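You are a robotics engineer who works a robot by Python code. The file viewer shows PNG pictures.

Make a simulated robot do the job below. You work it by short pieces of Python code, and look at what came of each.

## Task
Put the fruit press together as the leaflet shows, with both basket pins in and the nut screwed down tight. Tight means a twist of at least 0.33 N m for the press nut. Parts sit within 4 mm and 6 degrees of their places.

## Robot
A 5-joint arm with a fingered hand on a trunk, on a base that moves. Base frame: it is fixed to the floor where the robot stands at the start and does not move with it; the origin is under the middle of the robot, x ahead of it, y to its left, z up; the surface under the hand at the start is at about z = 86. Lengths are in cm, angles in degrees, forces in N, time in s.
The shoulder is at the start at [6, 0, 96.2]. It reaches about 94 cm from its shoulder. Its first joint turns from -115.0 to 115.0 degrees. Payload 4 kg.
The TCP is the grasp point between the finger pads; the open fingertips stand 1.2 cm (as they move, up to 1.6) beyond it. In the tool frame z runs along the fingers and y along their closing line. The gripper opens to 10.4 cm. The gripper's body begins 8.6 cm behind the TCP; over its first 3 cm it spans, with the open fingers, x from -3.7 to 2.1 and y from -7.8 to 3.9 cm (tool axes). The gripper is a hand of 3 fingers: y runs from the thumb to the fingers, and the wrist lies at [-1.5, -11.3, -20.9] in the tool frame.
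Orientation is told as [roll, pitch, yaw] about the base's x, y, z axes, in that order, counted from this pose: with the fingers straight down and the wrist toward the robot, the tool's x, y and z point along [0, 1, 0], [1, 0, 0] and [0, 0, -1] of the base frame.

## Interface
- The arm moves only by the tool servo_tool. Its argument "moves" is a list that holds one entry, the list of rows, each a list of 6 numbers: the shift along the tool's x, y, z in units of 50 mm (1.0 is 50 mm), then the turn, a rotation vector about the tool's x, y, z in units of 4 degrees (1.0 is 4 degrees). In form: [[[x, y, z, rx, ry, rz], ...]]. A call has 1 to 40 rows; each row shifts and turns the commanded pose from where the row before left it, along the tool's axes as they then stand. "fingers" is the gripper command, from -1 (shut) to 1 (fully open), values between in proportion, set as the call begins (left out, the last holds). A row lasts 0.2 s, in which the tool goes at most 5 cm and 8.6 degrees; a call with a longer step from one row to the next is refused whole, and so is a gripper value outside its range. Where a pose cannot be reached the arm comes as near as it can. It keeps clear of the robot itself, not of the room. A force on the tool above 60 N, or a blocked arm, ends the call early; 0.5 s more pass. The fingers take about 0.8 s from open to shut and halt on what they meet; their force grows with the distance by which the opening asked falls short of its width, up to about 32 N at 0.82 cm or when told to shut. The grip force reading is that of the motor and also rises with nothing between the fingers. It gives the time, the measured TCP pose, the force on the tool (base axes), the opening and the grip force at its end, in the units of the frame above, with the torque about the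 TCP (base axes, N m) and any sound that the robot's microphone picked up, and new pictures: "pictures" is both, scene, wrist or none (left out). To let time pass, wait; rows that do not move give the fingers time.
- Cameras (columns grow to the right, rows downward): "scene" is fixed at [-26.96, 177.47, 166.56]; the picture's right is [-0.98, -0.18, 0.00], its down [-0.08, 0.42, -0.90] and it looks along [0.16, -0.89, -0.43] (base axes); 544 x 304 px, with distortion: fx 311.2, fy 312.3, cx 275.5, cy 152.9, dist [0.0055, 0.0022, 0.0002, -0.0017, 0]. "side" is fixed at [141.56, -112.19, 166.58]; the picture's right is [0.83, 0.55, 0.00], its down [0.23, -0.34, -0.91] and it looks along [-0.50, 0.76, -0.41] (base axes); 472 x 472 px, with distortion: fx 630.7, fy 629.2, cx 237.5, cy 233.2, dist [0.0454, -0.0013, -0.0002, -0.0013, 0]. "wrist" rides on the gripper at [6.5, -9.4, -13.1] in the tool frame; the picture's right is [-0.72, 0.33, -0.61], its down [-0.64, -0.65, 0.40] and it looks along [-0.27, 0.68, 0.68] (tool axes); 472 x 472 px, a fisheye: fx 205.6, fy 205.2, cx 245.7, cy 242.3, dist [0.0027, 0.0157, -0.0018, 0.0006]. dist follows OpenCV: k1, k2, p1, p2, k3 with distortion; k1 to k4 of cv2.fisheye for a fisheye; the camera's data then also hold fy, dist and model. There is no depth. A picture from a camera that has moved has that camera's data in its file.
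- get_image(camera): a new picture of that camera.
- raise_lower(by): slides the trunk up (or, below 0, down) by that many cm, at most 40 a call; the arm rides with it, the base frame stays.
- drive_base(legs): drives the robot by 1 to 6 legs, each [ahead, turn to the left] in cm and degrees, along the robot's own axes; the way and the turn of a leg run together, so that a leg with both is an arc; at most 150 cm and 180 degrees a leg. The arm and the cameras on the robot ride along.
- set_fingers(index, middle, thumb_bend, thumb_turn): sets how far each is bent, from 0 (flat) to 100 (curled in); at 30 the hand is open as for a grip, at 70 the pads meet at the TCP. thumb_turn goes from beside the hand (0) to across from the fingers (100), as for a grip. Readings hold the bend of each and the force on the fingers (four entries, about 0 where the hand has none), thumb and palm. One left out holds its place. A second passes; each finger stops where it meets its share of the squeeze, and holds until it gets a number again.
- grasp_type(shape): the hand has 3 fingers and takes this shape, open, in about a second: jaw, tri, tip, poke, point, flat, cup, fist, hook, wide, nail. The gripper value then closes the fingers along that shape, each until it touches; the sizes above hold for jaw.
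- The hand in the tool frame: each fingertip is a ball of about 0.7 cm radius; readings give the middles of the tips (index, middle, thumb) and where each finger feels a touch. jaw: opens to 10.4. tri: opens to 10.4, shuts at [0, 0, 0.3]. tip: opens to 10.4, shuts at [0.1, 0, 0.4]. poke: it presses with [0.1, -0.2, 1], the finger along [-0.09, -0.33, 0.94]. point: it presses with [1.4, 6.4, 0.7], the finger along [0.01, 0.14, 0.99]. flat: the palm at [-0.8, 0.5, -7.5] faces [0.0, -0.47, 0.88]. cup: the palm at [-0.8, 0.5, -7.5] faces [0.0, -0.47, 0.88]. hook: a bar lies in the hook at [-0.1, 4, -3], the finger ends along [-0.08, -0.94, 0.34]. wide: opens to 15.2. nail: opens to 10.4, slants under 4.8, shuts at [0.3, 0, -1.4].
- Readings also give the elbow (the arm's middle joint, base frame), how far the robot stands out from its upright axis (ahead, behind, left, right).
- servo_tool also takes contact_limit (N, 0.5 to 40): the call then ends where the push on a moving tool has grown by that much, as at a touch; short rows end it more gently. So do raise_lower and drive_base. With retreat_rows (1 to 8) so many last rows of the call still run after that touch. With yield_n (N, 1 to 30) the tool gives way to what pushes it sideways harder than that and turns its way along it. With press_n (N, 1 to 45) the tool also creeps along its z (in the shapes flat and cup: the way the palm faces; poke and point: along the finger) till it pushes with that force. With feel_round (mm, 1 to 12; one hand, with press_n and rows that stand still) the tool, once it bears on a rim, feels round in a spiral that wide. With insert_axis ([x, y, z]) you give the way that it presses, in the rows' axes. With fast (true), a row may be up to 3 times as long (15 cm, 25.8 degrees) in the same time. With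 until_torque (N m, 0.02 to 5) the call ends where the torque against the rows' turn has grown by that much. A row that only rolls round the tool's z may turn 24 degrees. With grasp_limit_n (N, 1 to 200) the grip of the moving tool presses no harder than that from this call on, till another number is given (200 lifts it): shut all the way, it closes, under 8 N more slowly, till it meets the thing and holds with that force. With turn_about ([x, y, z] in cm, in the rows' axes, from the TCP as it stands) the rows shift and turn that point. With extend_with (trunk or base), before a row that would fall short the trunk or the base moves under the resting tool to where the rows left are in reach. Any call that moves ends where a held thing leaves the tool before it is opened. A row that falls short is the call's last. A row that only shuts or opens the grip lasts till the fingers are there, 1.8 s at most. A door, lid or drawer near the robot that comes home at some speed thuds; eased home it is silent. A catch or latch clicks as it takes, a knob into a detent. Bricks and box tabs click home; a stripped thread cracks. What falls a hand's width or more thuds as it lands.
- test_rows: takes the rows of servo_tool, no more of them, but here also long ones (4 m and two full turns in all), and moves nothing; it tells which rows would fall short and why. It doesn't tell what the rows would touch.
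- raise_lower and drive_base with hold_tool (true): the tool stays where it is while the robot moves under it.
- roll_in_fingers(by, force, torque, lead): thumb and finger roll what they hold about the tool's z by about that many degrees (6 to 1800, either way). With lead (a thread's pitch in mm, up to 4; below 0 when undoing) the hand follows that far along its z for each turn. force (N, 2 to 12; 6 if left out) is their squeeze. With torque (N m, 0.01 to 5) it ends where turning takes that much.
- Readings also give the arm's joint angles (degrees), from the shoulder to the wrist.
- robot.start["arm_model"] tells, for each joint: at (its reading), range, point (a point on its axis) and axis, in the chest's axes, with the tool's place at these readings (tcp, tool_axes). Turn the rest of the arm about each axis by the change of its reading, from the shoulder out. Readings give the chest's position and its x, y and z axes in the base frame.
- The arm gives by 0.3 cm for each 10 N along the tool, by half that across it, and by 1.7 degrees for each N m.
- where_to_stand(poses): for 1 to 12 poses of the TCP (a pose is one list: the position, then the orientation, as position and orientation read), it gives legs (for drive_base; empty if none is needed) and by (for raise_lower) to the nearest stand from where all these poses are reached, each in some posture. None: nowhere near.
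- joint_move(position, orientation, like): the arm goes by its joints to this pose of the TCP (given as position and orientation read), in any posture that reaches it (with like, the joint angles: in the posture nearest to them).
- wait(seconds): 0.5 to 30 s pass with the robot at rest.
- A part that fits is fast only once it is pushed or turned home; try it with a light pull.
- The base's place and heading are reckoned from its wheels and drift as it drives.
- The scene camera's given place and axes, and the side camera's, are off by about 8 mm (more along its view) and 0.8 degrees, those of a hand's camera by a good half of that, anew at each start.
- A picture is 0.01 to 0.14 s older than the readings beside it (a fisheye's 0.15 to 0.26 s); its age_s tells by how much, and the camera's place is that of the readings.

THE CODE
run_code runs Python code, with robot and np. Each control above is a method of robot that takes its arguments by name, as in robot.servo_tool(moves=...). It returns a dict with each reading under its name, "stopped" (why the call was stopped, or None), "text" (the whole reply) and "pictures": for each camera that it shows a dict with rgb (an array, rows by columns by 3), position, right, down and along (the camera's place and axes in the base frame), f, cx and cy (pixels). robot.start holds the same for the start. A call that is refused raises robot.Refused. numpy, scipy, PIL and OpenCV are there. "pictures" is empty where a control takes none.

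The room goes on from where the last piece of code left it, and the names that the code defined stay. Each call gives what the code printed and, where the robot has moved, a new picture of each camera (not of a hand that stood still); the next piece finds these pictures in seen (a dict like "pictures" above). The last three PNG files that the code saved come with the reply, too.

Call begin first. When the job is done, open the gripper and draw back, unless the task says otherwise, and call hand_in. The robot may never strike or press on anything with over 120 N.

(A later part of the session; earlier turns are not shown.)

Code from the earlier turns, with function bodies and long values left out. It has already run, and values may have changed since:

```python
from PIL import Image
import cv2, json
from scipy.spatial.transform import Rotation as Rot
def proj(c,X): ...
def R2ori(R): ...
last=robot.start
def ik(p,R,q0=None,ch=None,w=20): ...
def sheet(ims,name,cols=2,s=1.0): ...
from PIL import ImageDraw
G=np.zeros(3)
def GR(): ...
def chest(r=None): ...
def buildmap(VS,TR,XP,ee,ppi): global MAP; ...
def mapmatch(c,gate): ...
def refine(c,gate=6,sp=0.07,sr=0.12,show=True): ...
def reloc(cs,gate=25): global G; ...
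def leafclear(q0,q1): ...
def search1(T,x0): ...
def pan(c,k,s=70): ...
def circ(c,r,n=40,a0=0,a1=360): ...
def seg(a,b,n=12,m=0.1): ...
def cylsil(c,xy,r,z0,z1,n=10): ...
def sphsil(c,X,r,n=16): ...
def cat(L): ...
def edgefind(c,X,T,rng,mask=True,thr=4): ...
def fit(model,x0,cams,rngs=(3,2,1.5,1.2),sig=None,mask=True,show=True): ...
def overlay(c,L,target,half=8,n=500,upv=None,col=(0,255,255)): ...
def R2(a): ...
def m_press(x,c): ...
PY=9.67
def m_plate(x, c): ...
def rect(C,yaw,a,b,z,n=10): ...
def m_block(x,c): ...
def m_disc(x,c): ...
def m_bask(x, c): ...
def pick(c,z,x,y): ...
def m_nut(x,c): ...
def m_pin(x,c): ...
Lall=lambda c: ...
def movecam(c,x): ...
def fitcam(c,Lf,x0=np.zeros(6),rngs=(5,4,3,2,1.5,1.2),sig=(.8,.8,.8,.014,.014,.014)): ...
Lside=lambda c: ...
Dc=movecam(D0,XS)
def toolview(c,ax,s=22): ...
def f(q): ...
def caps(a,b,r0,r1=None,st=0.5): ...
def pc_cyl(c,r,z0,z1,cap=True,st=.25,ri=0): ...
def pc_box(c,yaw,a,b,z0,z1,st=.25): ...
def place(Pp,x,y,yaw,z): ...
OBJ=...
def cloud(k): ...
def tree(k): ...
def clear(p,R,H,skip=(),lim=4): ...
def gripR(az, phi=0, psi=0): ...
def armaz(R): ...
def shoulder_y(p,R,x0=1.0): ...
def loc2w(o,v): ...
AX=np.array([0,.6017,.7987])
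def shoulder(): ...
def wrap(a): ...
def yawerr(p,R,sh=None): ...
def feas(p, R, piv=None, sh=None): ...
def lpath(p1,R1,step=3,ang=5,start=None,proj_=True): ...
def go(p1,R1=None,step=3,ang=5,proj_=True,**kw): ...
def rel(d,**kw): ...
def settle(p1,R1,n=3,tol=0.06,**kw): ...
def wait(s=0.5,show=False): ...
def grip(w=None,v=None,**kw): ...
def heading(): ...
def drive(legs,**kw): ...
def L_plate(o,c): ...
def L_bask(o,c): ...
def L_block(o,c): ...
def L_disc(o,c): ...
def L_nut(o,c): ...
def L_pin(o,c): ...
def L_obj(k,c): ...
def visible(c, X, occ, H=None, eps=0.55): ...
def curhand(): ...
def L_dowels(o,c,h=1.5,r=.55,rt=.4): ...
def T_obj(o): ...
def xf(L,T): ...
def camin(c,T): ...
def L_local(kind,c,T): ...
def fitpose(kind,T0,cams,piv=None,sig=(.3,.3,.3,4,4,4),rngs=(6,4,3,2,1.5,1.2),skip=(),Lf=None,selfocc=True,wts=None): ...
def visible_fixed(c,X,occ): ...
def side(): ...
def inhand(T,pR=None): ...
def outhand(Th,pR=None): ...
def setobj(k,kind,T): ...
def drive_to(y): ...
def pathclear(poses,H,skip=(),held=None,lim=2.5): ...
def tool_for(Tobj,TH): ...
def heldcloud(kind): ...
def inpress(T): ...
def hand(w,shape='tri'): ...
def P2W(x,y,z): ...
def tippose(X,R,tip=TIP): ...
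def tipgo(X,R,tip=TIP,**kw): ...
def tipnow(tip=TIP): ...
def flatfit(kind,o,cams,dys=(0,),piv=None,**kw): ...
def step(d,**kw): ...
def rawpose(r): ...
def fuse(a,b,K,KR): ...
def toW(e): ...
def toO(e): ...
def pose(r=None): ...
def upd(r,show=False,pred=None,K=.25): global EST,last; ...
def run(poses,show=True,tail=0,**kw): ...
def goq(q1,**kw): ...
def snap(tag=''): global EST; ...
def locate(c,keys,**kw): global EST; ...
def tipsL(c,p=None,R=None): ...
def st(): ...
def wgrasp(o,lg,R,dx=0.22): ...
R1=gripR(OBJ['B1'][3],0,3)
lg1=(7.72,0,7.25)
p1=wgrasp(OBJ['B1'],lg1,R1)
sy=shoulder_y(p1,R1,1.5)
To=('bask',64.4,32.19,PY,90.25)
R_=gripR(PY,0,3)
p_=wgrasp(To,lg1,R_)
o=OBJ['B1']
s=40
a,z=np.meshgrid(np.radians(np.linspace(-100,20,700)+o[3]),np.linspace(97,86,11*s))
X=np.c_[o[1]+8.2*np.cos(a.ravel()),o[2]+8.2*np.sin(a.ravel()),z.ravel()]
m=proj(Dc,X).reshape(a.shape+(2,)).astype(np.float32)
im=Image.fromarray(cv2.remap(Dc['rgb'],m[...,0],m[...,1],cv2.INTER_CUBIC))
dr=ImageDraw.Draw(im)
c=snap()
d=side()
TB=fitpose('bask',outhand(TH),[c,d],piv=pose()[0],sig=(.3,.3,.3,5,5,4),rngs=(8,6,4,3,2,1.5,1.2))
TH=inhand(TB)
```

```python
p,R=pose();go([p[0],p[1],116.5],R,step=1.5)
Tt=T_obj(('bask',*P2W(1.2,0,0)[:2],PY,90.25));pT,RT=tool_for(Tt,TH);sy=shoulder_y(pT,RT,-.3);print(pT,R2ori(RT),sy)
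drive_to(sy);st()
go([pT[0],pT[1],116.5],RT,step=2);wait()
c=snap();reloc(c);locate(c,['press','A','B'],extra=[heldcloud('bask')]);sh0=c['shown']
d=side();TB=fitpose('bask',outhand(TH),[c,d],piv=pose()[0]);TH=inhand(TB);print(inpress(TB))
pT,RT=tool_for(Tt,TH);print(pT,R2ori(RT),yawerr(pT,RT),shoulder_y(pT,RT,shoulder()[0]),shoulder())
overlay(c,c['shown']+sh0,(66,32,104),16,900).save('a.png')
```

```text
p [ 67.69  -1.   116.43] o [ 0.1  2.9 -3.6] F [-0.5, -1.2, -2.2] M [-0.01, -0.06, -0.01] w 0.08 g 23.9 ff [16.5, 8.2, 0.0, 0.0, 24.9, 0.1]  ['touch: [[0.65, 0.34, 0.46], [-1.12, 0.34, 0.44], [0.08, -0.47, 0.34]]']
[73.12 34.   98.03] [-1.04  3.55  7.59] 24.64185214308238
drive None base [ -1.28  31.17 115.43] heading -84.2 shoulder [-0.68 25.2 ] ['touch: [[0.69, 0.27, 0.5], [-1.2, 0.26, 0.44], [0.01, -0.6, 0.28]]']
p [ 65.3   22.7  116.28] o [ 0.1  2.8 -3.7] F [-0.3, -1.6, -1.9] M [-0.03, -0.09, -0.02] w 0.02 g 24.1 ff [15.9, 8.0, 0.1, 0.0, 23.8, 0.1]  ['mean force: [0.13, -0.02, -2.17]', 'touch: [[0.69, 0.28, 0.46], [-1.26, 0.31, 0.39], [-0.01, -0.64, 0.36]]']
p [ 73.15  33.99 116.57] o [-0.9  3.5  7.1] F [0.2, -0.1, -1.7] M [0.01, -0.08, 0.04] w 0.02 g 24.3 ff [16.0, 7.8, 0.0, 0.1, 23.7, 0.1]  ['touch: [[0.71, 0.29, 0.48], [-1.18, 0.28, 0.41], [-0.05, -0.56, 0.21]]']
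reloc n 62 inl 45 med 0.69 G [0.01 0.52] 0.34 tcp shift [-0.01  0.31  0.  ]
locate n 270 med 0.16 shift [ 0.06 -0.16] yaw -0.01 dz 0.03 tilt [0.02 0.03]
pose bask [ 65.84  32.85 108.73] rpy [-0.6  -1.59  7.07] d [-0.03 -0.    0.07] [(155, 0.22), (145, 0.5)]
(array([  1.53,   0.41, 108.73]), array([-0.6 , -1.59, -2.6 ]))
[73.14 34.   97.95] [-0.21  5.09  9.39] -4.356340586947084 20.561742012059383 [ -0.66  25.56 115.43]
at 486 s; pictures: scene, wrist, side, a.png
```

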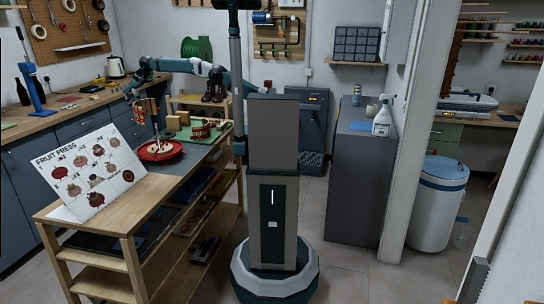

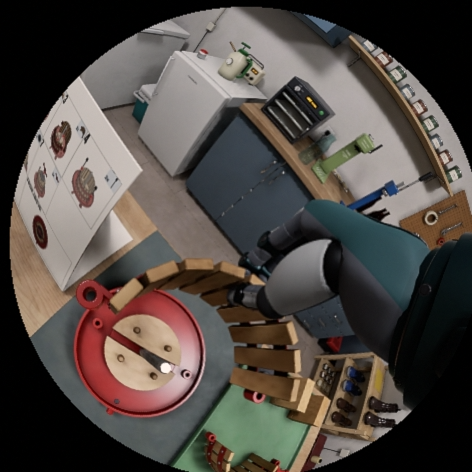

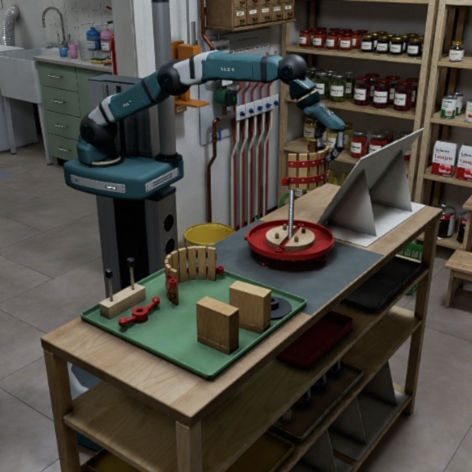

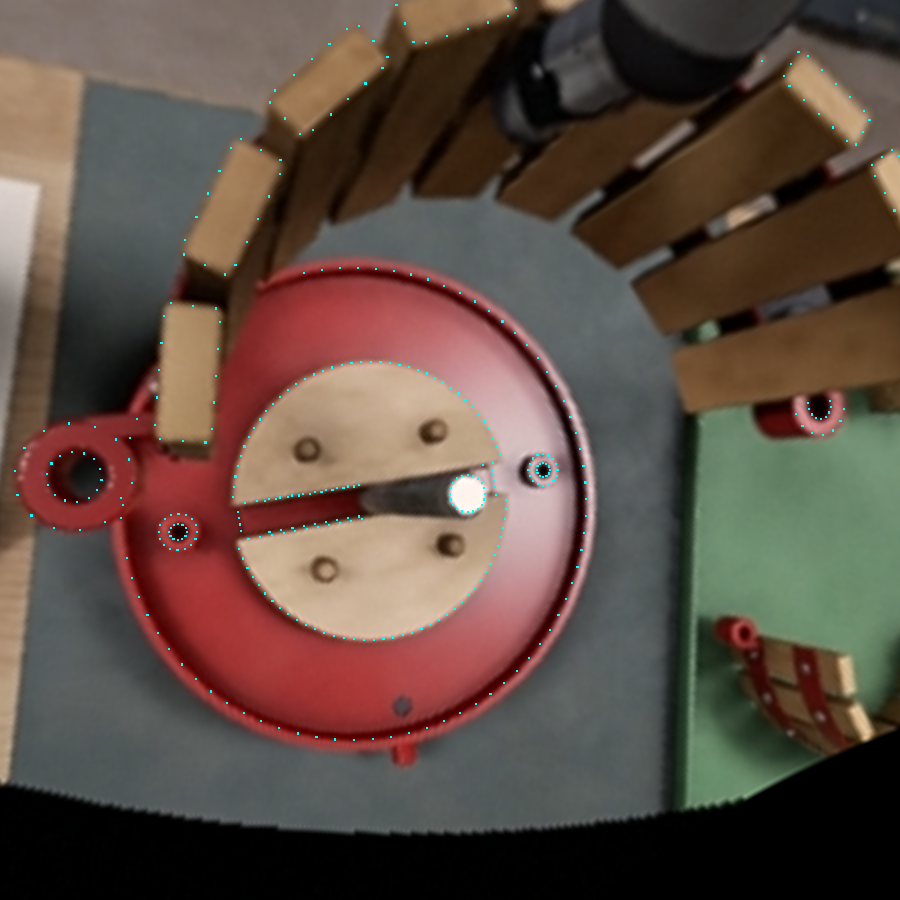

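```python
_Lb=L_bask
def L_bask(o,c):
    L=_Lb(o,c);C=np.array([o[1],o[2],o[4]])
    for k in range(-4,5):
        Rk=R2(o[3]+20*k);cl=Rk.T@(np.array(c['position'])-C)
        xs=7.2 if cl[0]<6.5 else(8.0 if cl[0]>9 else None)
        if xs==7.2:
            for s in(-1,1): L.append(seg(C+Rk@[xs,s*1.01,.3],C+Rk@[xs,s*1.01,9.4],7,.08))
            L.append(seg(C+Rk@[xs,-1,.3],C+Rk@[xs,1,.3],3,.25))
    return L
rel([-2,0,0]);drive_to(20.8)
go([pT[0],pT[1],116.5],RT,step=2);wait();c=snap();locate(c,['press','A','B'],extra=[heldcloud('bask')])
def measure(kind,ref=('press','A','B'),usesid=True,rngs=(4,3,2,1.5,1.2),**kw):
    global TH,TB,c,d,sh0
    wait();c=snap();locate(c,list(ref),rngs=(3,2,1.5,1.2),extra=[heldcloud(kind)]);sh0=c['shown'];d=side()
    TB=fitpose(kind,outhand(TH),[c,d] if usesid else [c],piv=pose()[0],rngs=rngs,wts=[1,.5],**kw);TH=inhand(TB);print('  in press',*inpress(TB))
measure('bask')
pT,RT=tool_for(Tt,TH);print(yawerr(pT,RT));pT,RT=feas(pT,RT,piv=Tt[0])
print(pathclear([(pT+[0,0,z],RT) for z in np.arange(2.5,18,1)],hand(1.1,'jaw'),held=('bask',TH)))
go(pT+[0,0,2.6],RT,step=1.5,contact_limit=4);measure('bask')
pT,RT=tool_for(Tt,TH);print(yawerr(pT,RT))
sheet([overlay(c,c['shown']+sh0,(66,33,95),13,750),overlay(d,d['shown'],(66,32,96),15,750)],'a.png')
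```

```text
p [ 71.25  34.18 116.66] o [-0.7  3.5  6.7] F [0.0, -0.4, -1.7] M [0.05, -0.05, 0.0] w 0.02 g 24.1 ff [15.8, 7.8, 0.0, 0.0, 23.6, 0.1]  ['touch: [[0.71, 0.26, 0.46], [-1.24, 0.28, 0.35], [0.01, -0.47, 0.3]]']
drive None base [ -0.73  26.73 115.24] heading -84.36 shoulder [-0.14 20.76] ['touch: [[0.36, 0.28, 0.48], [-1.12, 0.35, 0.43], [-0.07, -0.45, 0.3]]']
p [ 73.12  33.94 116.5 ] o [-0.2  5.1  9.3] F [0.0, 0.7, -2.6] M [0.03, -0.08, 0.0] w 0.02 g 23.8 ff [16.1, 7.0, 0.1, 0.0, 23.2, 0.1]  ['touch: [[0.35, 0.25, 0.5], [-1.19, 0.24, 0.45], [-0.04, -0.51, 0.23]]']
locate n 275 med 0.16 shift [-0.02 -0.14] yaw 0.17 dz 0.04 tilt [-0.01  0.03]
locate n 273 med 0.17 shift [-0.02 -0.01] yaw -0.05 dz 0.03 tilt [-0.01  0.03]
pose bask [ 65.58  32.15 108.78] rpy [-0.87 -0.48  7.56] d [ 0.04 -0.13 -0.01] [(275, 0.24), (147, 0.51)]
  in press [  1.16  -0.23 108.78] [-0.87 -0.48 -2.11]
-3.999851416731147
{'h_press': (1.39, (73.2, 33.6, 100.5)), 'h_A': (0.65, (73.2, 33.6, 100.5)), 'h_B': (1.95, (73.2, 33.6, 100.5))}
p [ 73.21  33.62 100.47] o [0.7 5.5 7.8] F [-0.2, -0.2, -2.0] M [0.0, -0.09, -0.02] w 0.01 g 23.6 ff [15.3, 7.6, 0.0, 0.0, 23.2, 0.1]  ['touch: [[0.34, 0.36, 0.43], [-1.22, 0.26, 0.36], [-0.22, -0.53, 0.34]]']
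locate n 249 med 0.24 shift [0.01 0.04] yaw -0.02 dz -0.04 tilt [0.02 0.14]
pose bask [65.61 32.27 92.77] rpy [1.24 0.32 7.98] d [ 0.01 -0.05 -0.  ] [(271, 0.22), (137, 0.39)]
  in press [ 1.21 -0.13 92.77] [ 1.24  0.32 -1.69]
0.8014195286875321
at 498 s; pictures: scene, wrist, side, a.png
```

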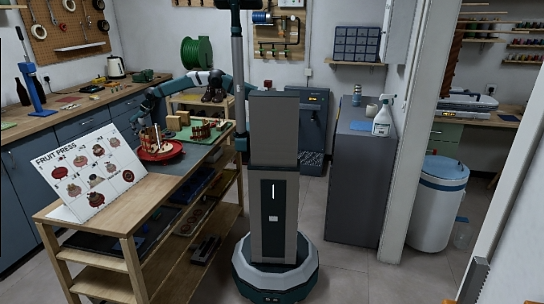

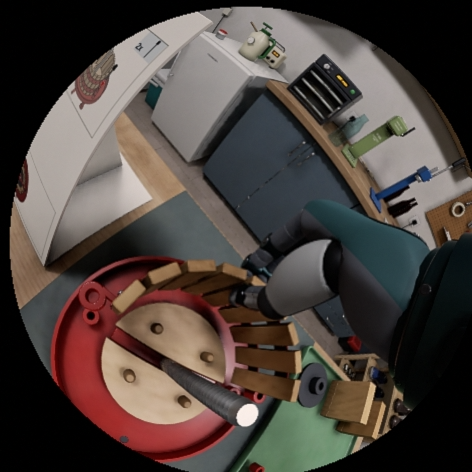

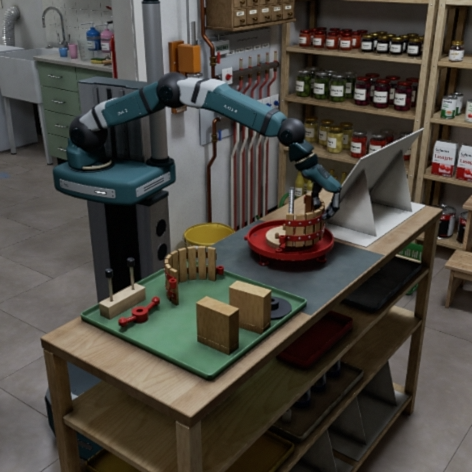

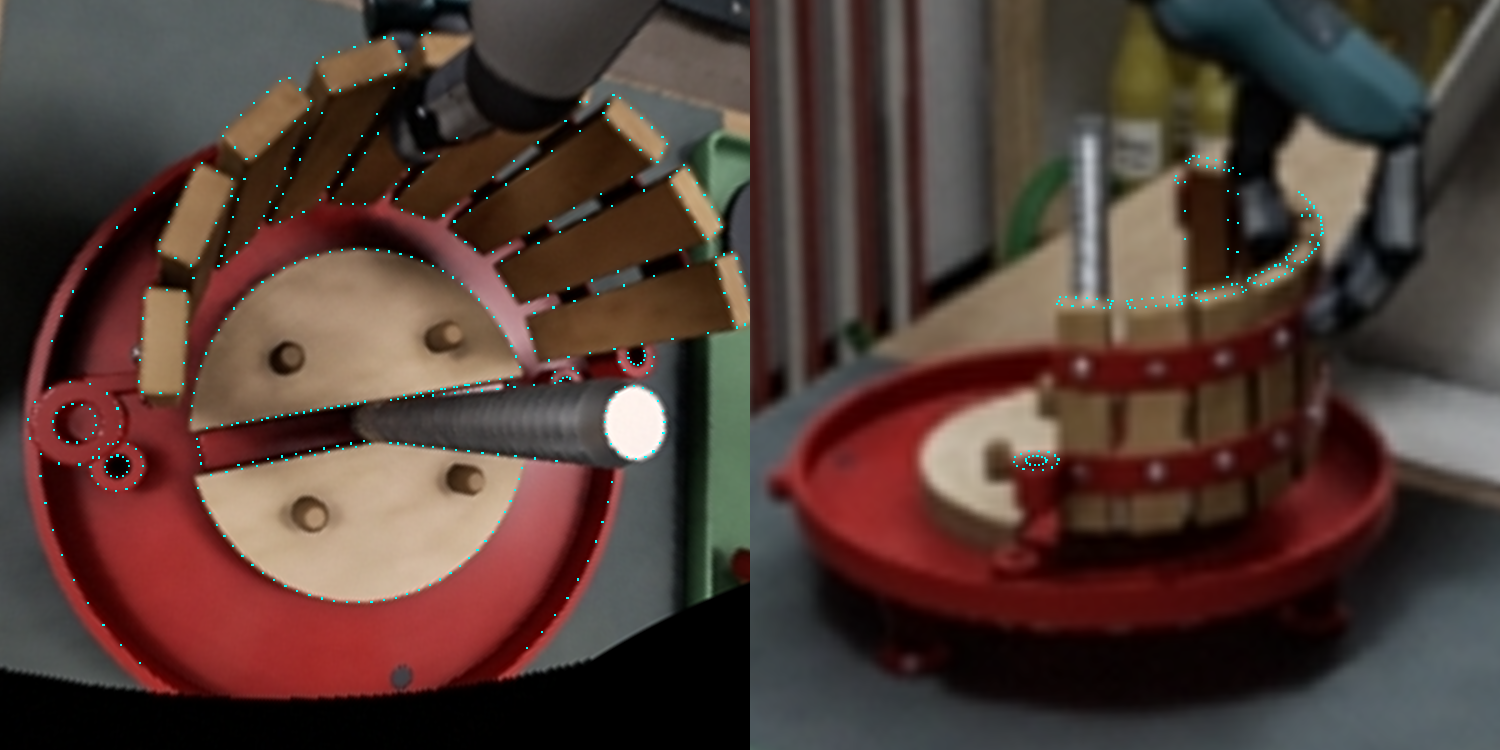

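```python
def place_to(x,y,z,yaw=0,**kw):
    Tt=T_obj(('_',*P2W(x,y,0)[:2],PY+yaw,z));pT,RT=tool_for(Tt,TH);e=yawerr(pT,RT)
    # share what the 5 joints cannot do between yaw and tilt
    pT,RT=feas(pT,RT,piv=Tt[0]);print('  yaw short by',round(e,2));return go(pT,RT,**kw)
place_to(1.0,0,90.65,step=.6,contact_limit=3);measure('bask')
place_to(0.1,0,90.6,step=.25,contact_limit=2.5);measure('bask')
sheet([overlay(c,c['shown']+sh0,(66,33,95),13,750),overlay(d,d['shown'],(66,32,96),15,750)],'a.png')
```

```text
yaw short by 0.8
p [72.85 34.25 98.36] o [-0.5  5.4 10.2] F [0.5, -0.5, -1.9] M [0.0, -0.06, -0.01] w 0.01 g 23.7 ff [15.5, 7.8, 0.0, 0.0, 23.1, 0.0]  ['touch: [[0.44, 0.33, 0.44], [-1.18, 0.27, 0.44], [-0.15, -0.56, 0.24]]']
locate n 222 med 0.21 shift [-0.01  0.01] yaw 0.08 dz 0.02 tilt [0.08 0.11]
pose bask [65.36 32.39 90.69] rpy [ 0.09  0.06 10.57] d [ 0.01 -0.02 -0.01] [(249, 0.21), (147, 0.41)]
  in press [ 0.98  0.04 90.69] [0.09 0.06 0.9 ]
  yaw short by 0.83
p [71.92 34.16 98.31] o [-0.4  5.4 10.2] F [-0.1, 0.0, -2.7] M [0.06, -0.09, -0.05] w 0.01 g 24.5 ff [15.5, 7.7, 0.0, 0.1, 23.2, 0.1]  ['touch: [[0.37, 0.39, 0.42], [-1.22, 0.27, 0.38], [-0.16, -0.56, 0.3]]']
locate n 221 med 0.2 shift [-0.01  0.05] yaw 0.47 dz 0.06 tilt [0.05 0.07]
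pose bask [64.47 32.22 90.63] rpy [ 0.05 -0.37 11.  ] d [ 0.01 -0.    0.01] [(222, 0.22), (146, 0.43)]
  in press [ 0.08  0.02 90.63] [ 0.05 -0.37  1.33]
at 501 s; pictures: scene, wrist, side, a.png
```

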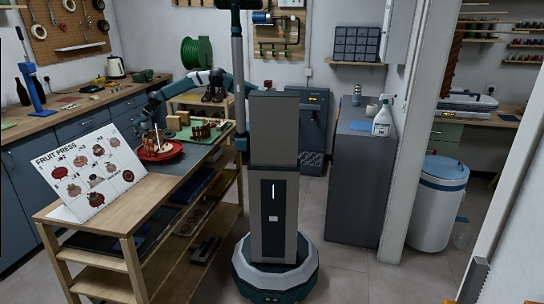

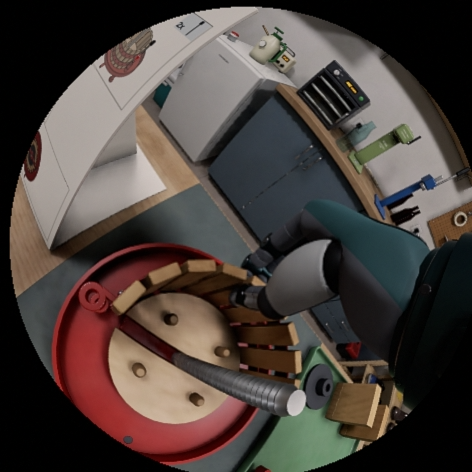

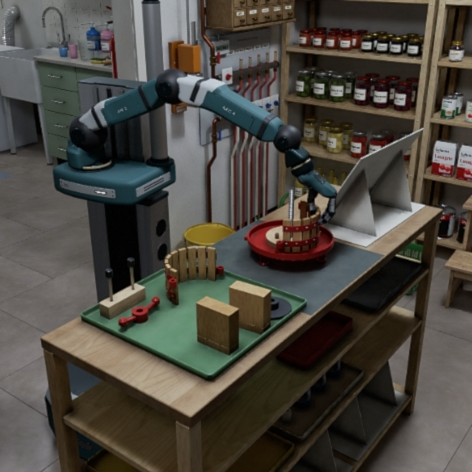

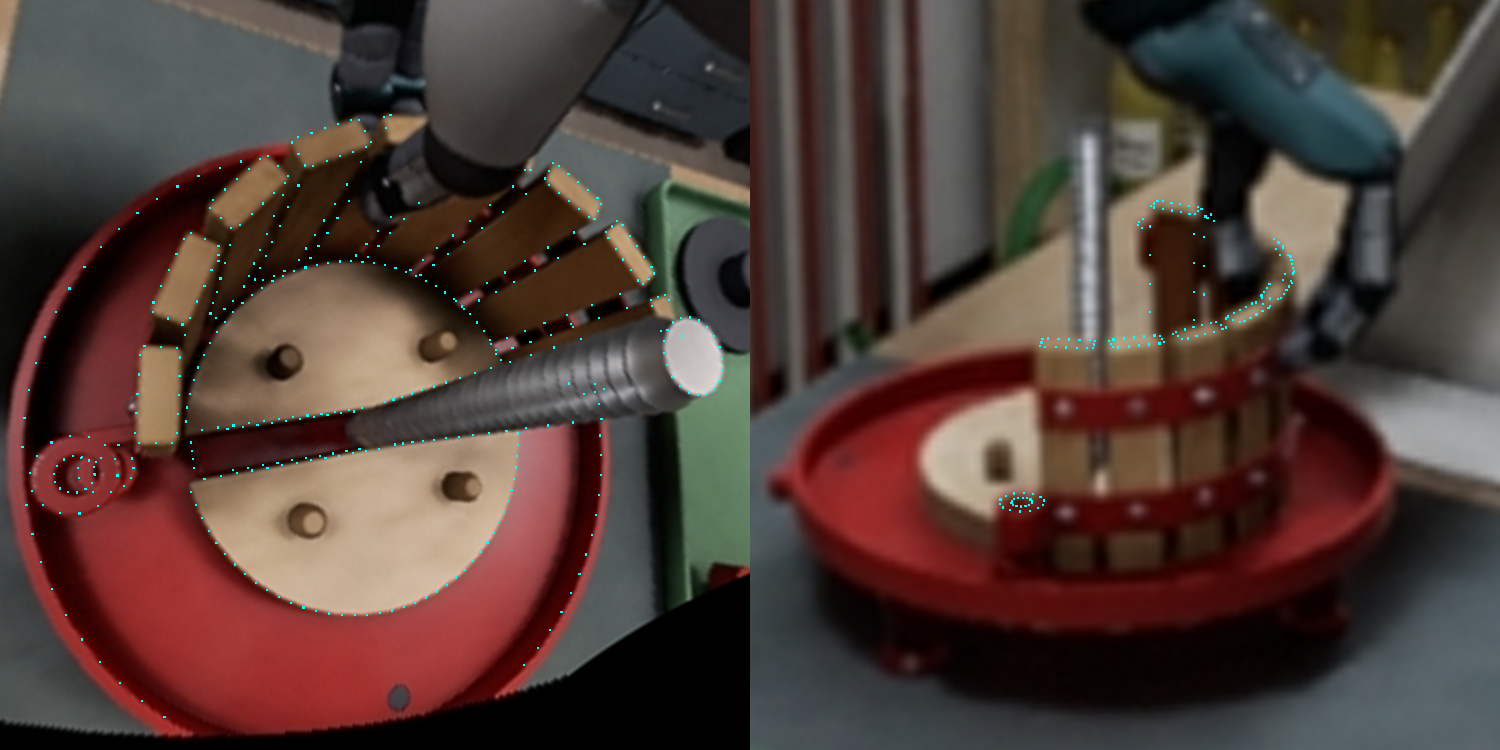

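```python
def turnG(a):
    p=pose()[0];G[2]+=np.radians(a);G[:2]+=(p-pose()[0])[:2]
turnG(-.42)
LOOSE=[False];_drive=drive;_locate2=locate
def drive(legs,**kw):
    LOOSE[0]=True;return _drive(legs,**kw)
def locate(c,keys,**kw):
    kw.setdefault('sig',(1.5,1.5,.02) if LOOSE[0] else (.12,.12,np.radians(.08)));r=_locate2(c,keys,**kw)
    if kw.get('update',True):LOOSE[0]=False
    return r
def feas2(p,R,piv):
    # keep the heading; roll about the arm's level direction through piv
    piv=np.array(piv,float);tot=0
    for i in range(10):
        e=yawerr(p,R);a=R@AX;h=np.hypot(a[0],a[1]);u=np.array([a[0],a[1],0])/h;ang=e*h/abs(a[2])*.9
        Z=Rot.from_rotvec(u*np.radians(ang)).as_matrix();p=piv+Z@(p-piv);R=Z@R;tot+=ang
    return p,R,tot
def place_to(x,y,z,yaw=0,pivz=None,**kw):
    Tt=T_obj(('_',*P2W(x,y,0)[:2],PY+yaw,z));pT,RT=tool_for(Tt,TH)
    pT,RT,a=feas2(pT,RT,pT if pivz is None else Tt[0]+[0,0,pivz]);print('  roll needed',round(a,2));return go(pT,RT,**kw)
measure('bask')
place_to(0.0,0,90.45,pivz=3.5,step=.2,contact_limit=2.5);measure('bask')
```

```text
locate n 223 med 0.22 shift [ 0.02 -0.03] yaw -0.0 dz -0.0 tilt [0.01 0.06]
pose bask [64.49 32.22 90.62] rpy [-0.03 -0.45 10.53] d [ 0.01 -0.   -0.01] [(219, 0.22), (148, 0.4)]
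  in press [ 0.09  0.02 90.62] [-0.03 -0.45  0.86]
  roll needed 0.22
p [71.94 33.99 98.17] o [-0.2  5.6  9.8] F [0.9, -0.6, -2.2] M [0.0, -0.07, 0.02] w 0.01 g 23.9 ff [15.4, 7.7, 0.0, 0.0, 23.2, 0.0]  ['touch: [[0.47, 0.32, 0.39], [-1.24, 0.28, 0.36], [-0.23, -0.51, 0.27]]']
locate n 225 med 0.25 shift [-0.01  0.  ] yaw 0.01 dz -0.05 tilt [0.03 0.09]
pose bask [64.48 32.17 90.38] rpy [ 0.29 -0.05 10.05] d [-0.01  0.    0.01] [(221, 0.22), (143, 0.48)]
  in press [ 0.07 -0.03 90.38] [ 0.29 -0.05  0.38]
at 503 s; pictures: scene, wrist, side
```

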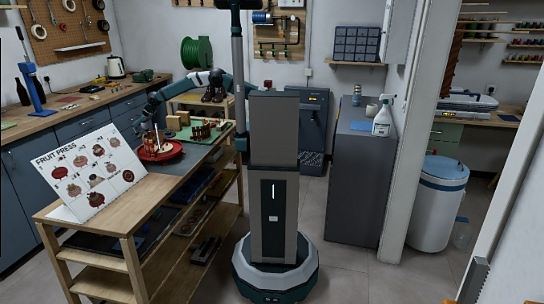

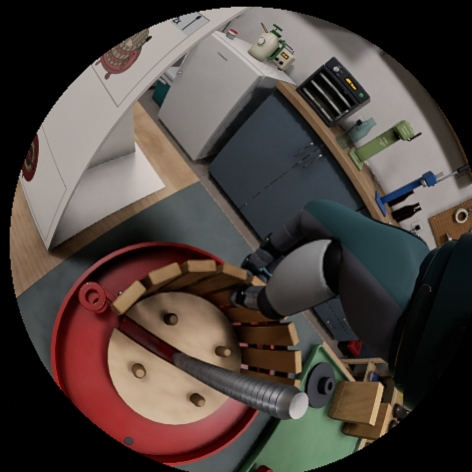

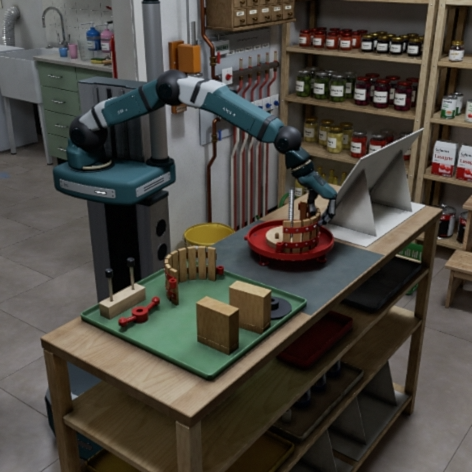

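```python
place_to(0.0,0,90.38,pivz=3.5,step=.2)
rel([0,0,-.3],step=.08,contact_limit=2.2);wait(show=True);measure('bask')
grip(v=-1,grasp_limit_n=5);grip(3.0);wait()
c=snap();TB=fitpose('bask',TB,[c],sig=(.2,.2,.1,.3,.3,2),rngs=(4,3,2,1.5,1.2));print(inpress(TB))
rel([0,0,5],step=1,contact_limit=3);setobj('B1','bask',TB)
```

```text
roll needed 0.38
p [71.9  33.97 98.09] o [-0.   5.6  9.4] F [0.3, -0.1, -2.2] M [0.02, -0.11, 0.04] w 0.01 g 23.9 ff [18.0, 9.9, 0.0, 0.0, 20.4, 0.1]  ['touch: [[0.4, 0.49, 0.75], [-1.32, 0.45, 0.52], [-0.16, -0.3, 0.17]]']
p [71.91 33.97 98.06] o [0.  5.5 9.5] F [0.4, -0.8, -1.6] M [0.04, -0.13, 0.04] w 0.01 g 24.1 ff [18.0, 10.1, 0.0, 0.0, 20.5, 0.0] STOP stopped in row 3: the force on the tool changed by as much as was aske ['touch: [[0.5, 0.44, 0.57], [-1.3, 0.39, 0.48], [-0.17, -0.3, 0.19]]']
p [71.91 33.97 98.06] o [0.  5.5 9.5] F [0.2, 0.0, -1.7] M [0.0, -0.08, 0.05] w 0.01 g 24.3 ff [17.9, 10.1, 0.0, 0.0, 20.4, 0.1]  ['mean force: [0.42, -0.43, -1.51]', 'touch: [[0.38, 0.42, 0.59], [-1.28, 0.42, 0.48], [-0.23, -0.27, 0.27]]']
locate n 209 med 0.3 shift [ 0.03 -0.02] yaw 0.01 dz 0.02 tilt [0.05 0.11]
pose bask [64.42 31.89 90.39] rpy [-1.91 -0.28  9.12] d [-0.09 -0.07  0.03] [(159, 0.4), (126, 0.58)]
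  in press [-0.03 -0.3  90.39] [-1.91 -0.28 -0.55]
p [71.94 33.93 98.12] o [0.1 5.6 9.5] F [0.5, -0.9, -1.0] M [0.02, -0.05, 0.05] w 0.01 g 6.3 ff [11.5, 4.5, 0.1, 0.0, 6.7, 0.0]  ['mean force: [0.6, -0.3, -1.12]', 'touch: [[0.57, 0.4, 0.47], [-1.14, 0.39, 0.54], [-0.14, -0.4, 0.34]]']
   tips [[0.56, 0.39, 0.27], [-1.09, 0.94, 0.38], [-0.05, -0.87, 0.29]]
p [71.94 33.91 98.15] o [0.  5.6 9.4] F [2.0, 1.1, 0.6] M [0.02, -0.02, 0.05] w 2.97 g 0.0 ff [1.0, 0.4, 0.1, 0.1, 0.0, 0.0]  ['mean force: [0.15, -0.21, -0.07]', 'touch: [[0.42, 1.82, 0.56], [-1.01, 1.64, 0.54], -]']
   tips [[0.57, 2.27, 0.39], [-1.1, 2.3, 0.39], [-0.03, -2.35, 0.32]]
pose bask [64.45 31.94 90.46] rpy [-1.95 -0.3   8.48] d [0.03 0.04 0.07] [(82, 0.43)]
(array([ 0.01, -0.26, 90.46]), array([-1.95, -0.3 , -1.19]))
p [ 71.92  33.92 103.15] o [0.  5.6 9.3] F [-0.2, -0.2, -0.7] M [-0.02, 0.01, -0.06] w 2.96 g 0.0 ff [0.0, 0.0, 0.0, 0.0, 0.0, 0.0]  
B1 [64.45 31.94  8.48 90.46]
at 512 s; pictures: scene, wrist, side
```

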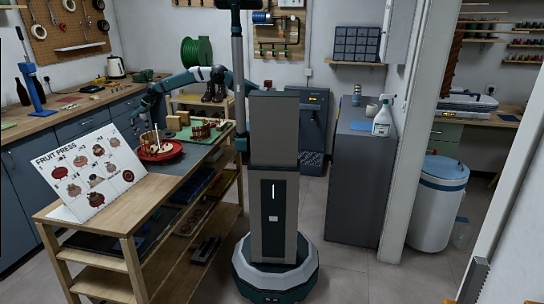

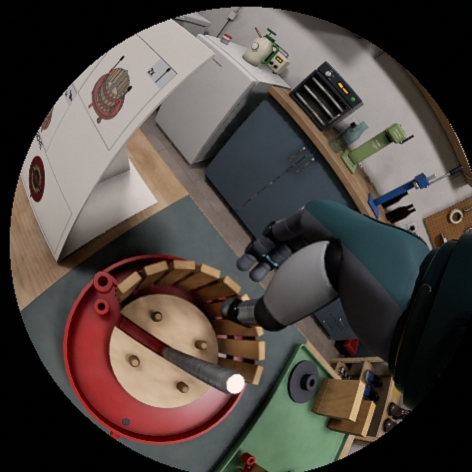

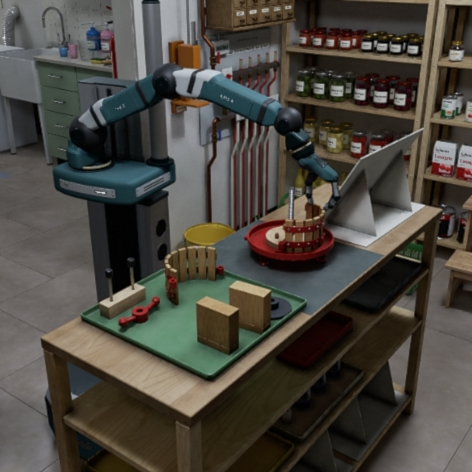

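```python
OBJ['B1']=('bask',64.4,32.19,PY,90.25)
wait();c=snap();locate(c,['press','B'],rngs=(3,2,1.5,1.2));d=side()
best=None
for dx in (0,.7,1.4):
    T=fitpose('bask',T_obj(('bask',*P2W(dx,0,0)[:2],PY,90.25)),[c,d],sig=(.7,.7,.1,1,1,4),rngs=(8,6,4,3,2,1.5,1.2),skip=['B1']);print(inpress(T))
    if dx==.7: sheet([overlay(c,c['shown'],(66,33,95),13,750),overlay(d,d['shown'],(66,32,96),15,750)],'a.png');Tk=T
```

```text
locate n 180 med 0.23 shift [ 0.01 -0.  ] yaw 0.01 dz -0.04 tilt [0.06 0.03]
pose bask [64.75 32.77 90.15] rpy [ 1.24 -0.52 11.71] d [ 0.35  0.58 -0.1 ] [(162, 0.49), (160, 0.45)]
(array([ 0.44,  0.51, 90.15]), array([ 1.24, -0.52,  2.04]))
pose bask [64.9  32.9  90.21] rpy [ 0.84 -0.36 10.2 ] d [-0.19  0.59 -0.04] [(164, 0.38), (153, 0.52)]
(array([ 0.61,  0.61, 90.21]), array([ 0.84, -0.36,  0.53]))
pose bask [65.36 33.07 90.25] rpy [-0.06 -0.04  5.94] d [-0.42  0.64 -0.  ] [(254, 0.16), (159, 0.28)]
(array([ 1.09,  0.71, 90.25]), array([-0.06, -0.04, -3.73]))
at 512 s; pictures: scene, wrist, side, a.png
```

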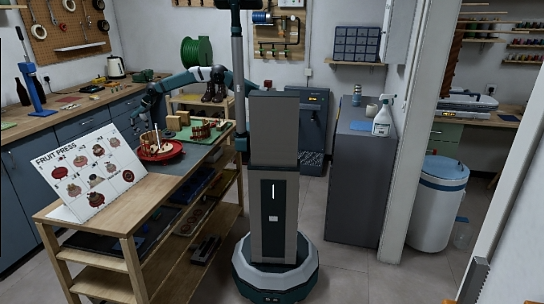

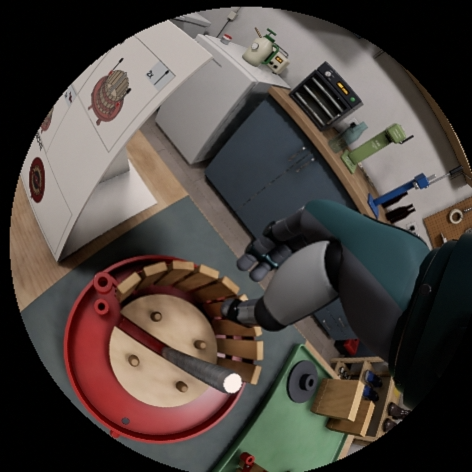

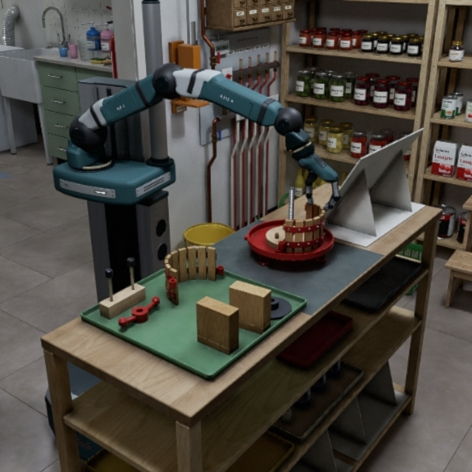

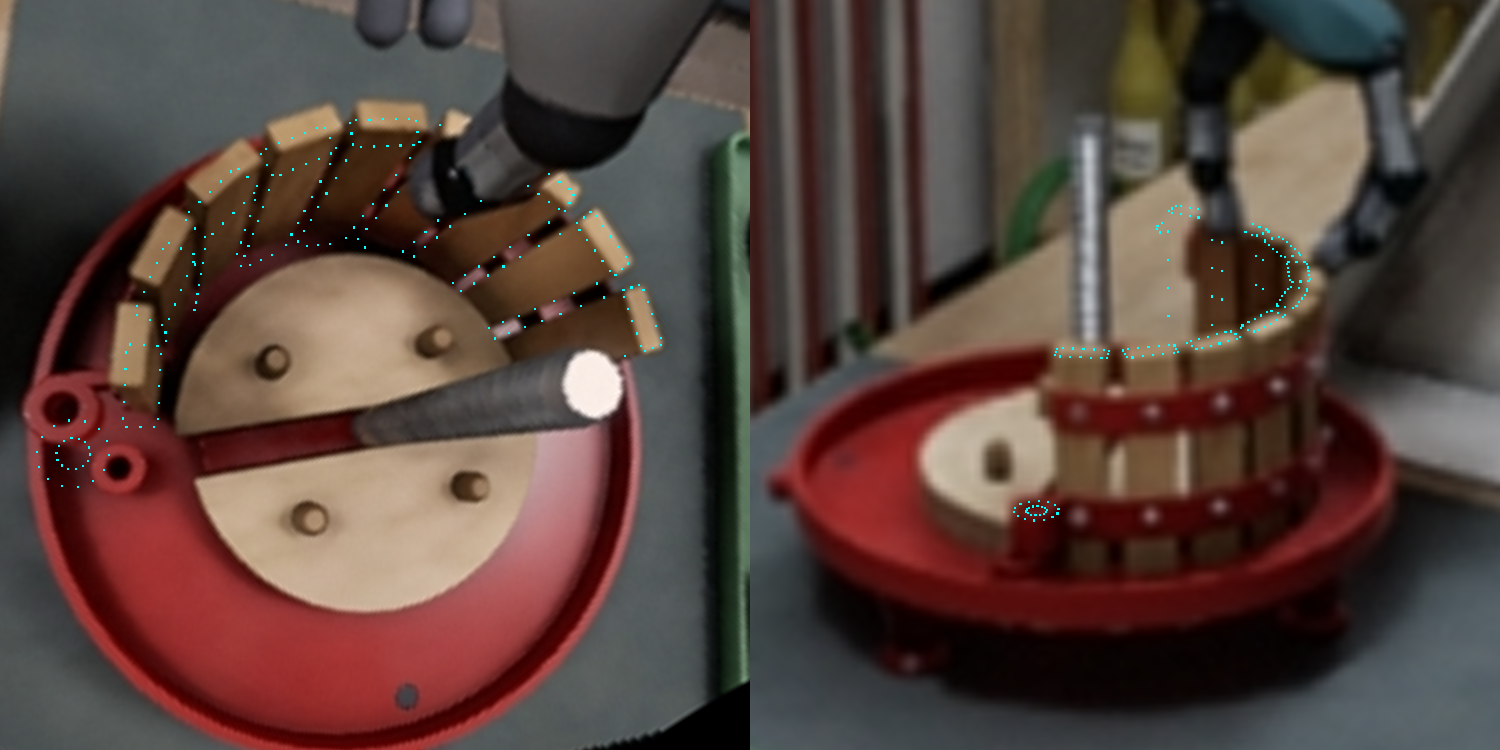

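```python
setobj('B1','bask',T);OBJ['B1']=OBJ['B1'][:4]+(90.25,)
upd(robot.set_fingers(index=54,middle=42,thumb_bend=54));print(last['fingertips'])
FI=np.array(last['fingertips'][0]);TB1=('bask',64.4,32.19,PY,90.25)
def slatpt(o,k,z,out=True,gap=0,lat=0): return loc2w(o,R2(20*k)@[(8.0+.7+gap) if out else (7.2-.72-gap),lat,z])
Rn=gripR(10,0,3);Hj=hand(4.4,'jaw')
Xs_=slatpt(OBJ['B1'],1,4.6,gap=.45);Xe=slatpt(TB1,1,4.6)
print(clear(*tippose(Xs_,Rn,FI),Hj),clear(*tippose(Xe,Rn,FI),Hj,['B1']),inpress((Xs_,np.eye(3)))[0],inpress((Xe,np.eye(3)))[0])
tipgo(Xs_+[0,0,8],Rn,FI,step=1.5);tipgo(Xs_,Rn,FI,step=1,contact_limit=2.5)
def seebask(k,ref=('press','A','B'),sig=(.3,.3,.02,.05,.05,2),guess=None,rngs=(6,4,3,2,1.5,1.2)):
    global c,d
    wait();c=snap();locate(c,list(ref),rngs=(2,1.5,1.2));d=side()
    T=fitpose('bask',T_obj(guess or OBJ[k]),[c,d],sig=sig,rngs=rngs,skip=[k],wts=[1,.5]);o=OBJ[k];setobj(k,'bask',T);OBJ[k]=OBJ[k][:4]+(90.25,)
    hi,lo=[inpress((T[0]+T[1]@[0,s*9.4,0],np.eye(3)))[0][:2] for s in(1,-1)];print('  ',k,inpress(T),'high lug',hi,'low lug',lo);return T
seebask('B1');overlay(c,c['shown'],(66,33,95),13,750).save('a.png')
```

```text
B1 [65.36 33.07  5.94 90.25]
[[0.67, 2.84, 0.37], [-1.11, 3.09, 0.45], [-0.11, -2.91, 0.36]]
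{'press': (0.08, (-1.6, -6.3, -14.2)), 'A': (1.05, (0.0, -2.9, 0.3)), 'B1': (0.23, (-1.1, 2.9, 0.4))} {'press': (-0.94, (-2.6, -5.0, -11.8)), 'A': (0.89, (0.0, -2.9, 0.3)), 'B': (3.79, (0.0, -2.9, 0.3))} [ 9.87  3.27 94.85] [ 8.18  2.98 94.85]
p [ 70.95  35.89 103.37] o [-0.   2.9 11. ] F [0.7, -0.4, 0.2] M [0.03, -0.01, 0.0] w 4.21 g 0.0 ff [0.0, 0.0, 0.0, 0.1, 0.0, 0.0]  
p [70.96 35.78 95.18] o [ 0.1  2.8 10.9] F [0.1, -0.6, -0.9] M [-0.04, -0.01, 0.0] w 4.16 g 0.0 ff [0.0, 0.0, 0.0, 0.0, 0.1, 0.1] STOP stopped in row 8: the force on the tool changed by as much as was aske 
locate n 207 med 0.31 shift [0.01 0.05] yaw -0.04 dz 0.04 tilt [0.05 0.01]
pose bask [65.33 33.09 90.26] rpy [-0.01 -0.    6.01] d [-0.02  0.02  0.01] [(199, 0.28), (155, 0.31)]
B1 [65.33 33.09  6.01 90.26]
   B1 (array([ 1.07,  0.73, 90.26]), array([-0.01, -0.  , -3.66])) high lug [ 1.67 10.11] low lug [ 0.47 -8.65]
at 519 s; pictures: scene, wrist, side, a.png
```

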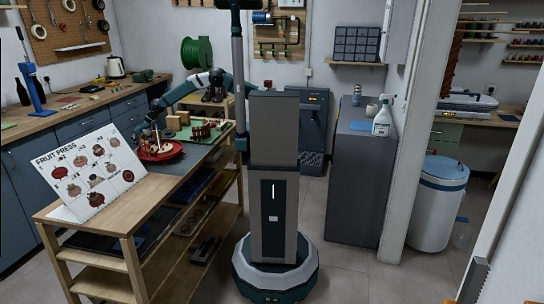

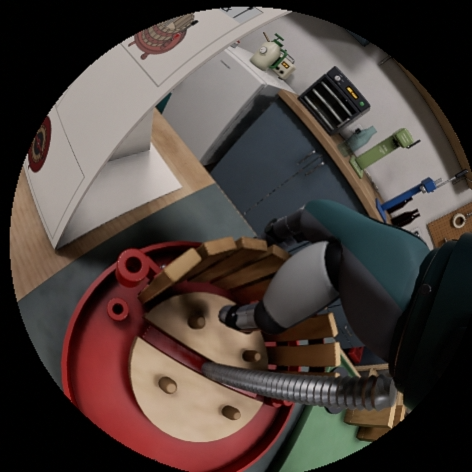

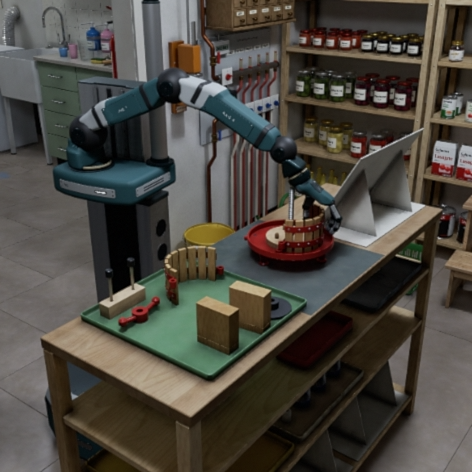

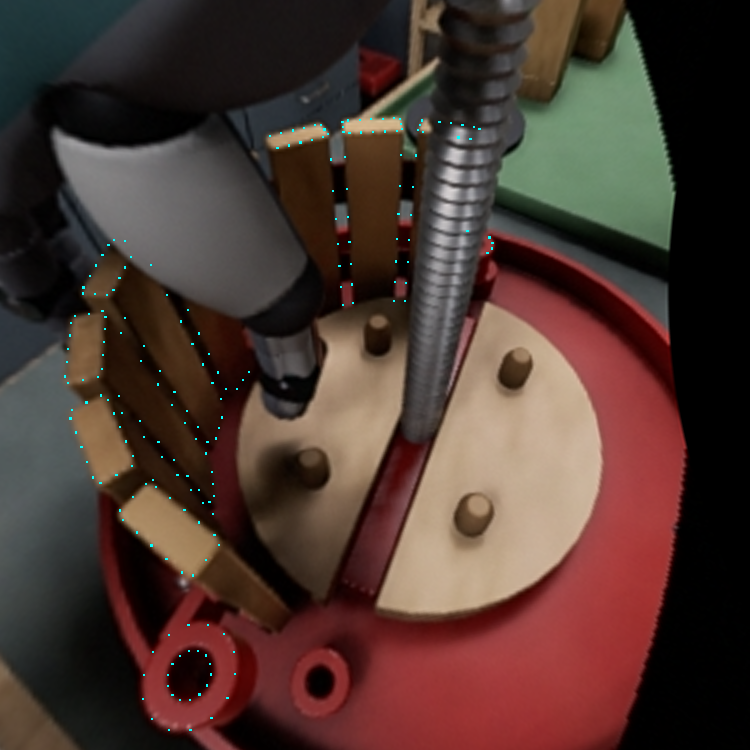

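```python
rel([0,0,1.2],step=.6)
for zz in (5.6,6.2,7):
  for psi,phi in ((3,0),(10,0),(3,10),(10,10),(14,8)):
    Rn=gripR(10,phi,psi);a=tippose(slatpt(OBJ['B1'],1,zz,gap=.45),Rn,FI);b=tippose(slatpt(TB1,1,zz),Rn,FI)
    print(zz,psi,phi,R2ori(a[1]).round(),clear(*b,Hj,['B1'],2),round(ik(*a)[1],2),clear(*a,Hj[Hj[:,2]<-1],['press'],1))
```

```text
p [70.97 35.8  96.48] o [ 0.1  2.8 10.7] F [-0.2, 0.4, 0.4] M [-0.02, -0.01, -0.03] w 4.16 g 0.2 ff [0.1, 0.0, 0.0, 0.0, 0.0, 0.1]  
5.6 3 0 [-0.  3. 11.] {'press': (-0.05, (-2.5, -4.6, -11.6)), 'A': (1.87, (0.0, -2.9, 0.3))} 0.0 {'B1': (0.56, (0.6, 3.3, -1.1))}
5.6 10 0 [-0. 10. 11.] {'press': (1.39, (-2.6, -5.0, -11.8))} 0.0 {'B1': (0.73, (0.6, 3.3, -1.1))}
5.6 3 10 [-10.   3.  25.] {'press': (0.36, (-1.3, -5.0, -11.8))} 0.0 {'B1': (0.6, (0.6, 3.3, -1.1))}
5.6 10 10 [-10.  10.  28.] {'press': (1.36, (0.3, -3.7, -5.6))} 0.0 {'B1': (0.76, (0.6, 3.3, -1.1))}
5.6 14 8 [-8. 14. 27.] {'press': (1.68, (0.0, -3.4, -1.8))} 0.0 {'B1': (0.86, (0.6, 3.3, -1.1))}
6.2 3 0 [-0.  3. 11.] {'press': (0.49, (-2.4, -4.2, -11.4))} 0.0 {'B1': (0.57, (0.6, 3.3, -1.1))}
6.2 10 0 [-0. 10. 11.] {'press': (1.69, (0.3, -3.7, -5.6))} 0.0 {'B1': (0.74, (0.6, 3.3, -1.1))}
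6.2 3 10 [-10.   3.  25.] {'press': (0.76, (0.3, -3.7, -5.6))} 0.0 {'B1': (0.6, (0.6, 3.3, -1.1))}
6.2 10 10 [-10.  10.  28.] {'press': (1.36, (0.3, -3.7, -5.6))} 0.0 {'B1': (0.77, (0.6, 3.3, -1.1))}
6.2 14 8 [-8. 14. 27.] {'press': (1.67, (0.0, -3.4, -1.8))} 0.0 {'B1': (0.87, (0.6, 3.3, -1.1))}
7 3 0 [-0.  3. 11.] {'press': (1.13, (0.3, -3.7, -5.6))} 0.0 {'B1': (0.75, (0.6, 3.3, -1.1))}
7 10 0 [-0. 10. 11.] {'press': (1.69, (0.3, -3.7, -5.6))} 0.0 {'B1': (0.87, (0.6, 3.3, -1.1))}
7 3 10 [-10.   3.  25.] {'press': (0.76, (0.3, -3.7, -5.6))} 0.0 {'B1': (0.78, (0.6, 3.3, -1.1))}
7 10 10 [-10.  10.  28.] {'press': (1.36, (0.3, -3.7, -5.6))} 0.0 {'B1': (0.89, (0.6, 3.3, -1.1))}
7 14 8 [-8. 14. 27.] {'press': (1.68, (0.0, -3.4, -1.8))} 0.0 {'B1': (0.96, (0.6, 3.3, -1.1))}
at 520 s; pictures: scene, wrist, side
```

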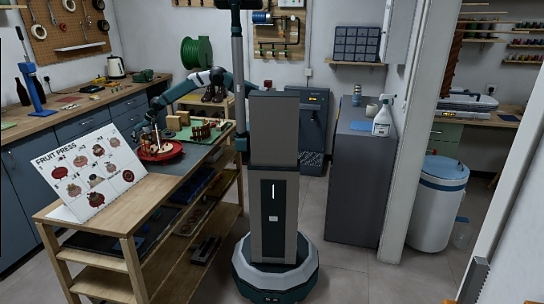

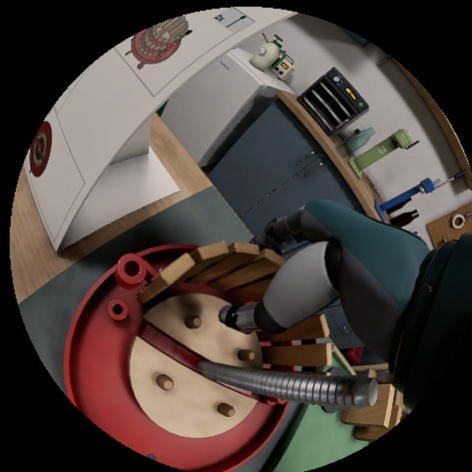

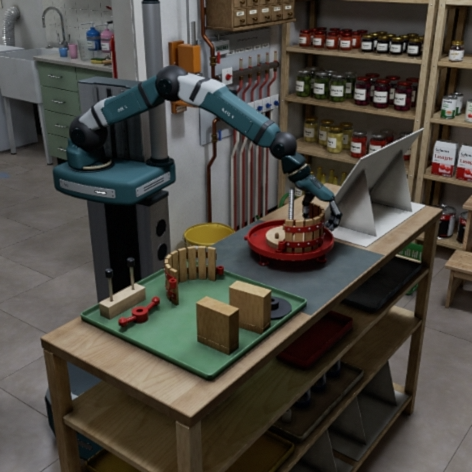

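```python
Rn=gripR(20,8,10)
Xs_=slatpt(OBJ['B1'],1,5.6,gap=.45);X0=slatpt(OBJ['B1'],1,5.6);Xe=slatpt(TB1,1,5.6)
tipgo(Xs_+[0,0,.6],Rn,FI,step=.7,ang=2.5,contact_limit=3);tipgo(Xs_,Rn,FI,step=.5,contact_limit=3)
for f_ in (.45,.8):
    tipgo(X0+(Xe-X0)*f_,Rn,FI,step=.15,contact_limit=3.5)
    o=OBJ['B1'];g=('bask',o[1]+(64.4-o[1])*.35,o[2]+(32.19-o[2])*.35,o[3]+(PY-o[3])*.35,90.25)
    seebask('B1',guess=g,sig=(.4,.4,.05,1,1,2))
overlay(c,c['shown'],(66,33,95),13,750).save('a.png')
```

```text
p [71.35 35.43 97.43] o [-8.  10.  25.1] F [0.2, 0.2, -0.7] M [-0.03, -0.02, 0.0] w 4.16 g 0.0 ff [0.0, 0.1, 0.0, 0.0, 0.2, 0.0]  
p [71.37 35.41 96.78] o [-8.  10.  25.1] F [0.3, 0.4, 0.6] M [0.02, -0.04, 0.0] w 4.16 g 0.0 ff [0.0, 0.1, 0.1, 0.0, 0.1, 0.0]  
p [70.42 35.   96.78] o [-8. 10. 25.] F [0.0, 0.3, -0.4] M [0.0, -0.04, 0.02] w 4.12 g 0.5 ff [0.6, 0.0, 0.0, 0.1, 0.0, 0.0]  ['touch: [[0.67, 2.03, 0.54], -, -]']
locate n 239 med 0.25 shift [ 0.04 -0.01] yaw -0.01 dz 0.02 tilt [0.06 0.03]
pose bask [64.9  32.67 90.25] rpy [-0.21 -0.3   7.11] d [-0.1  -0.11  0.  ] [(218, 0.24), (159, 0.39)]
B1 [64.9  32.67  7.11 90.25]
   B1 (array([ 0.58,  0.39, 90.25]), array([-0.21, -0.3 , -2.56])) high lug [1.   9.78] low lug [ 0.15 -9.  ]
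p [69.97 34.9  96.8 ] o [-8.  10.  24.9] F [0.2, -0.9, 0.4] M [0.01, -0.01, 0.02] w 4.27 g 0.8 ff [0.5, 0.0, 0.0, 0.1, 0.0, 0.1]  ['touch: [[0.59, 2.16, 0.5], -, -]']
locate n 237 med 0.26 shift [-0.01  0.  ] yaw 0.0 dz 0.03 tilt [0.04 0.03]
pose bask [64.57 32.49 90.26] rpy [-0.22 -0.18  8.2 ] d [-0.15 -0.01  0.01] [(216, 0.31), (157, 0.37)]
B1 [64.57 32.49  8.2  90.26]
   B1 (array([ 0.22,  0.27, 90.26]), array([-0.22, -0.18, -1.47])) high lug [0.46 9.66] low lug [-0.02 -9.13]
at 527 s; pictures: scene, wrist, side, a.png
```

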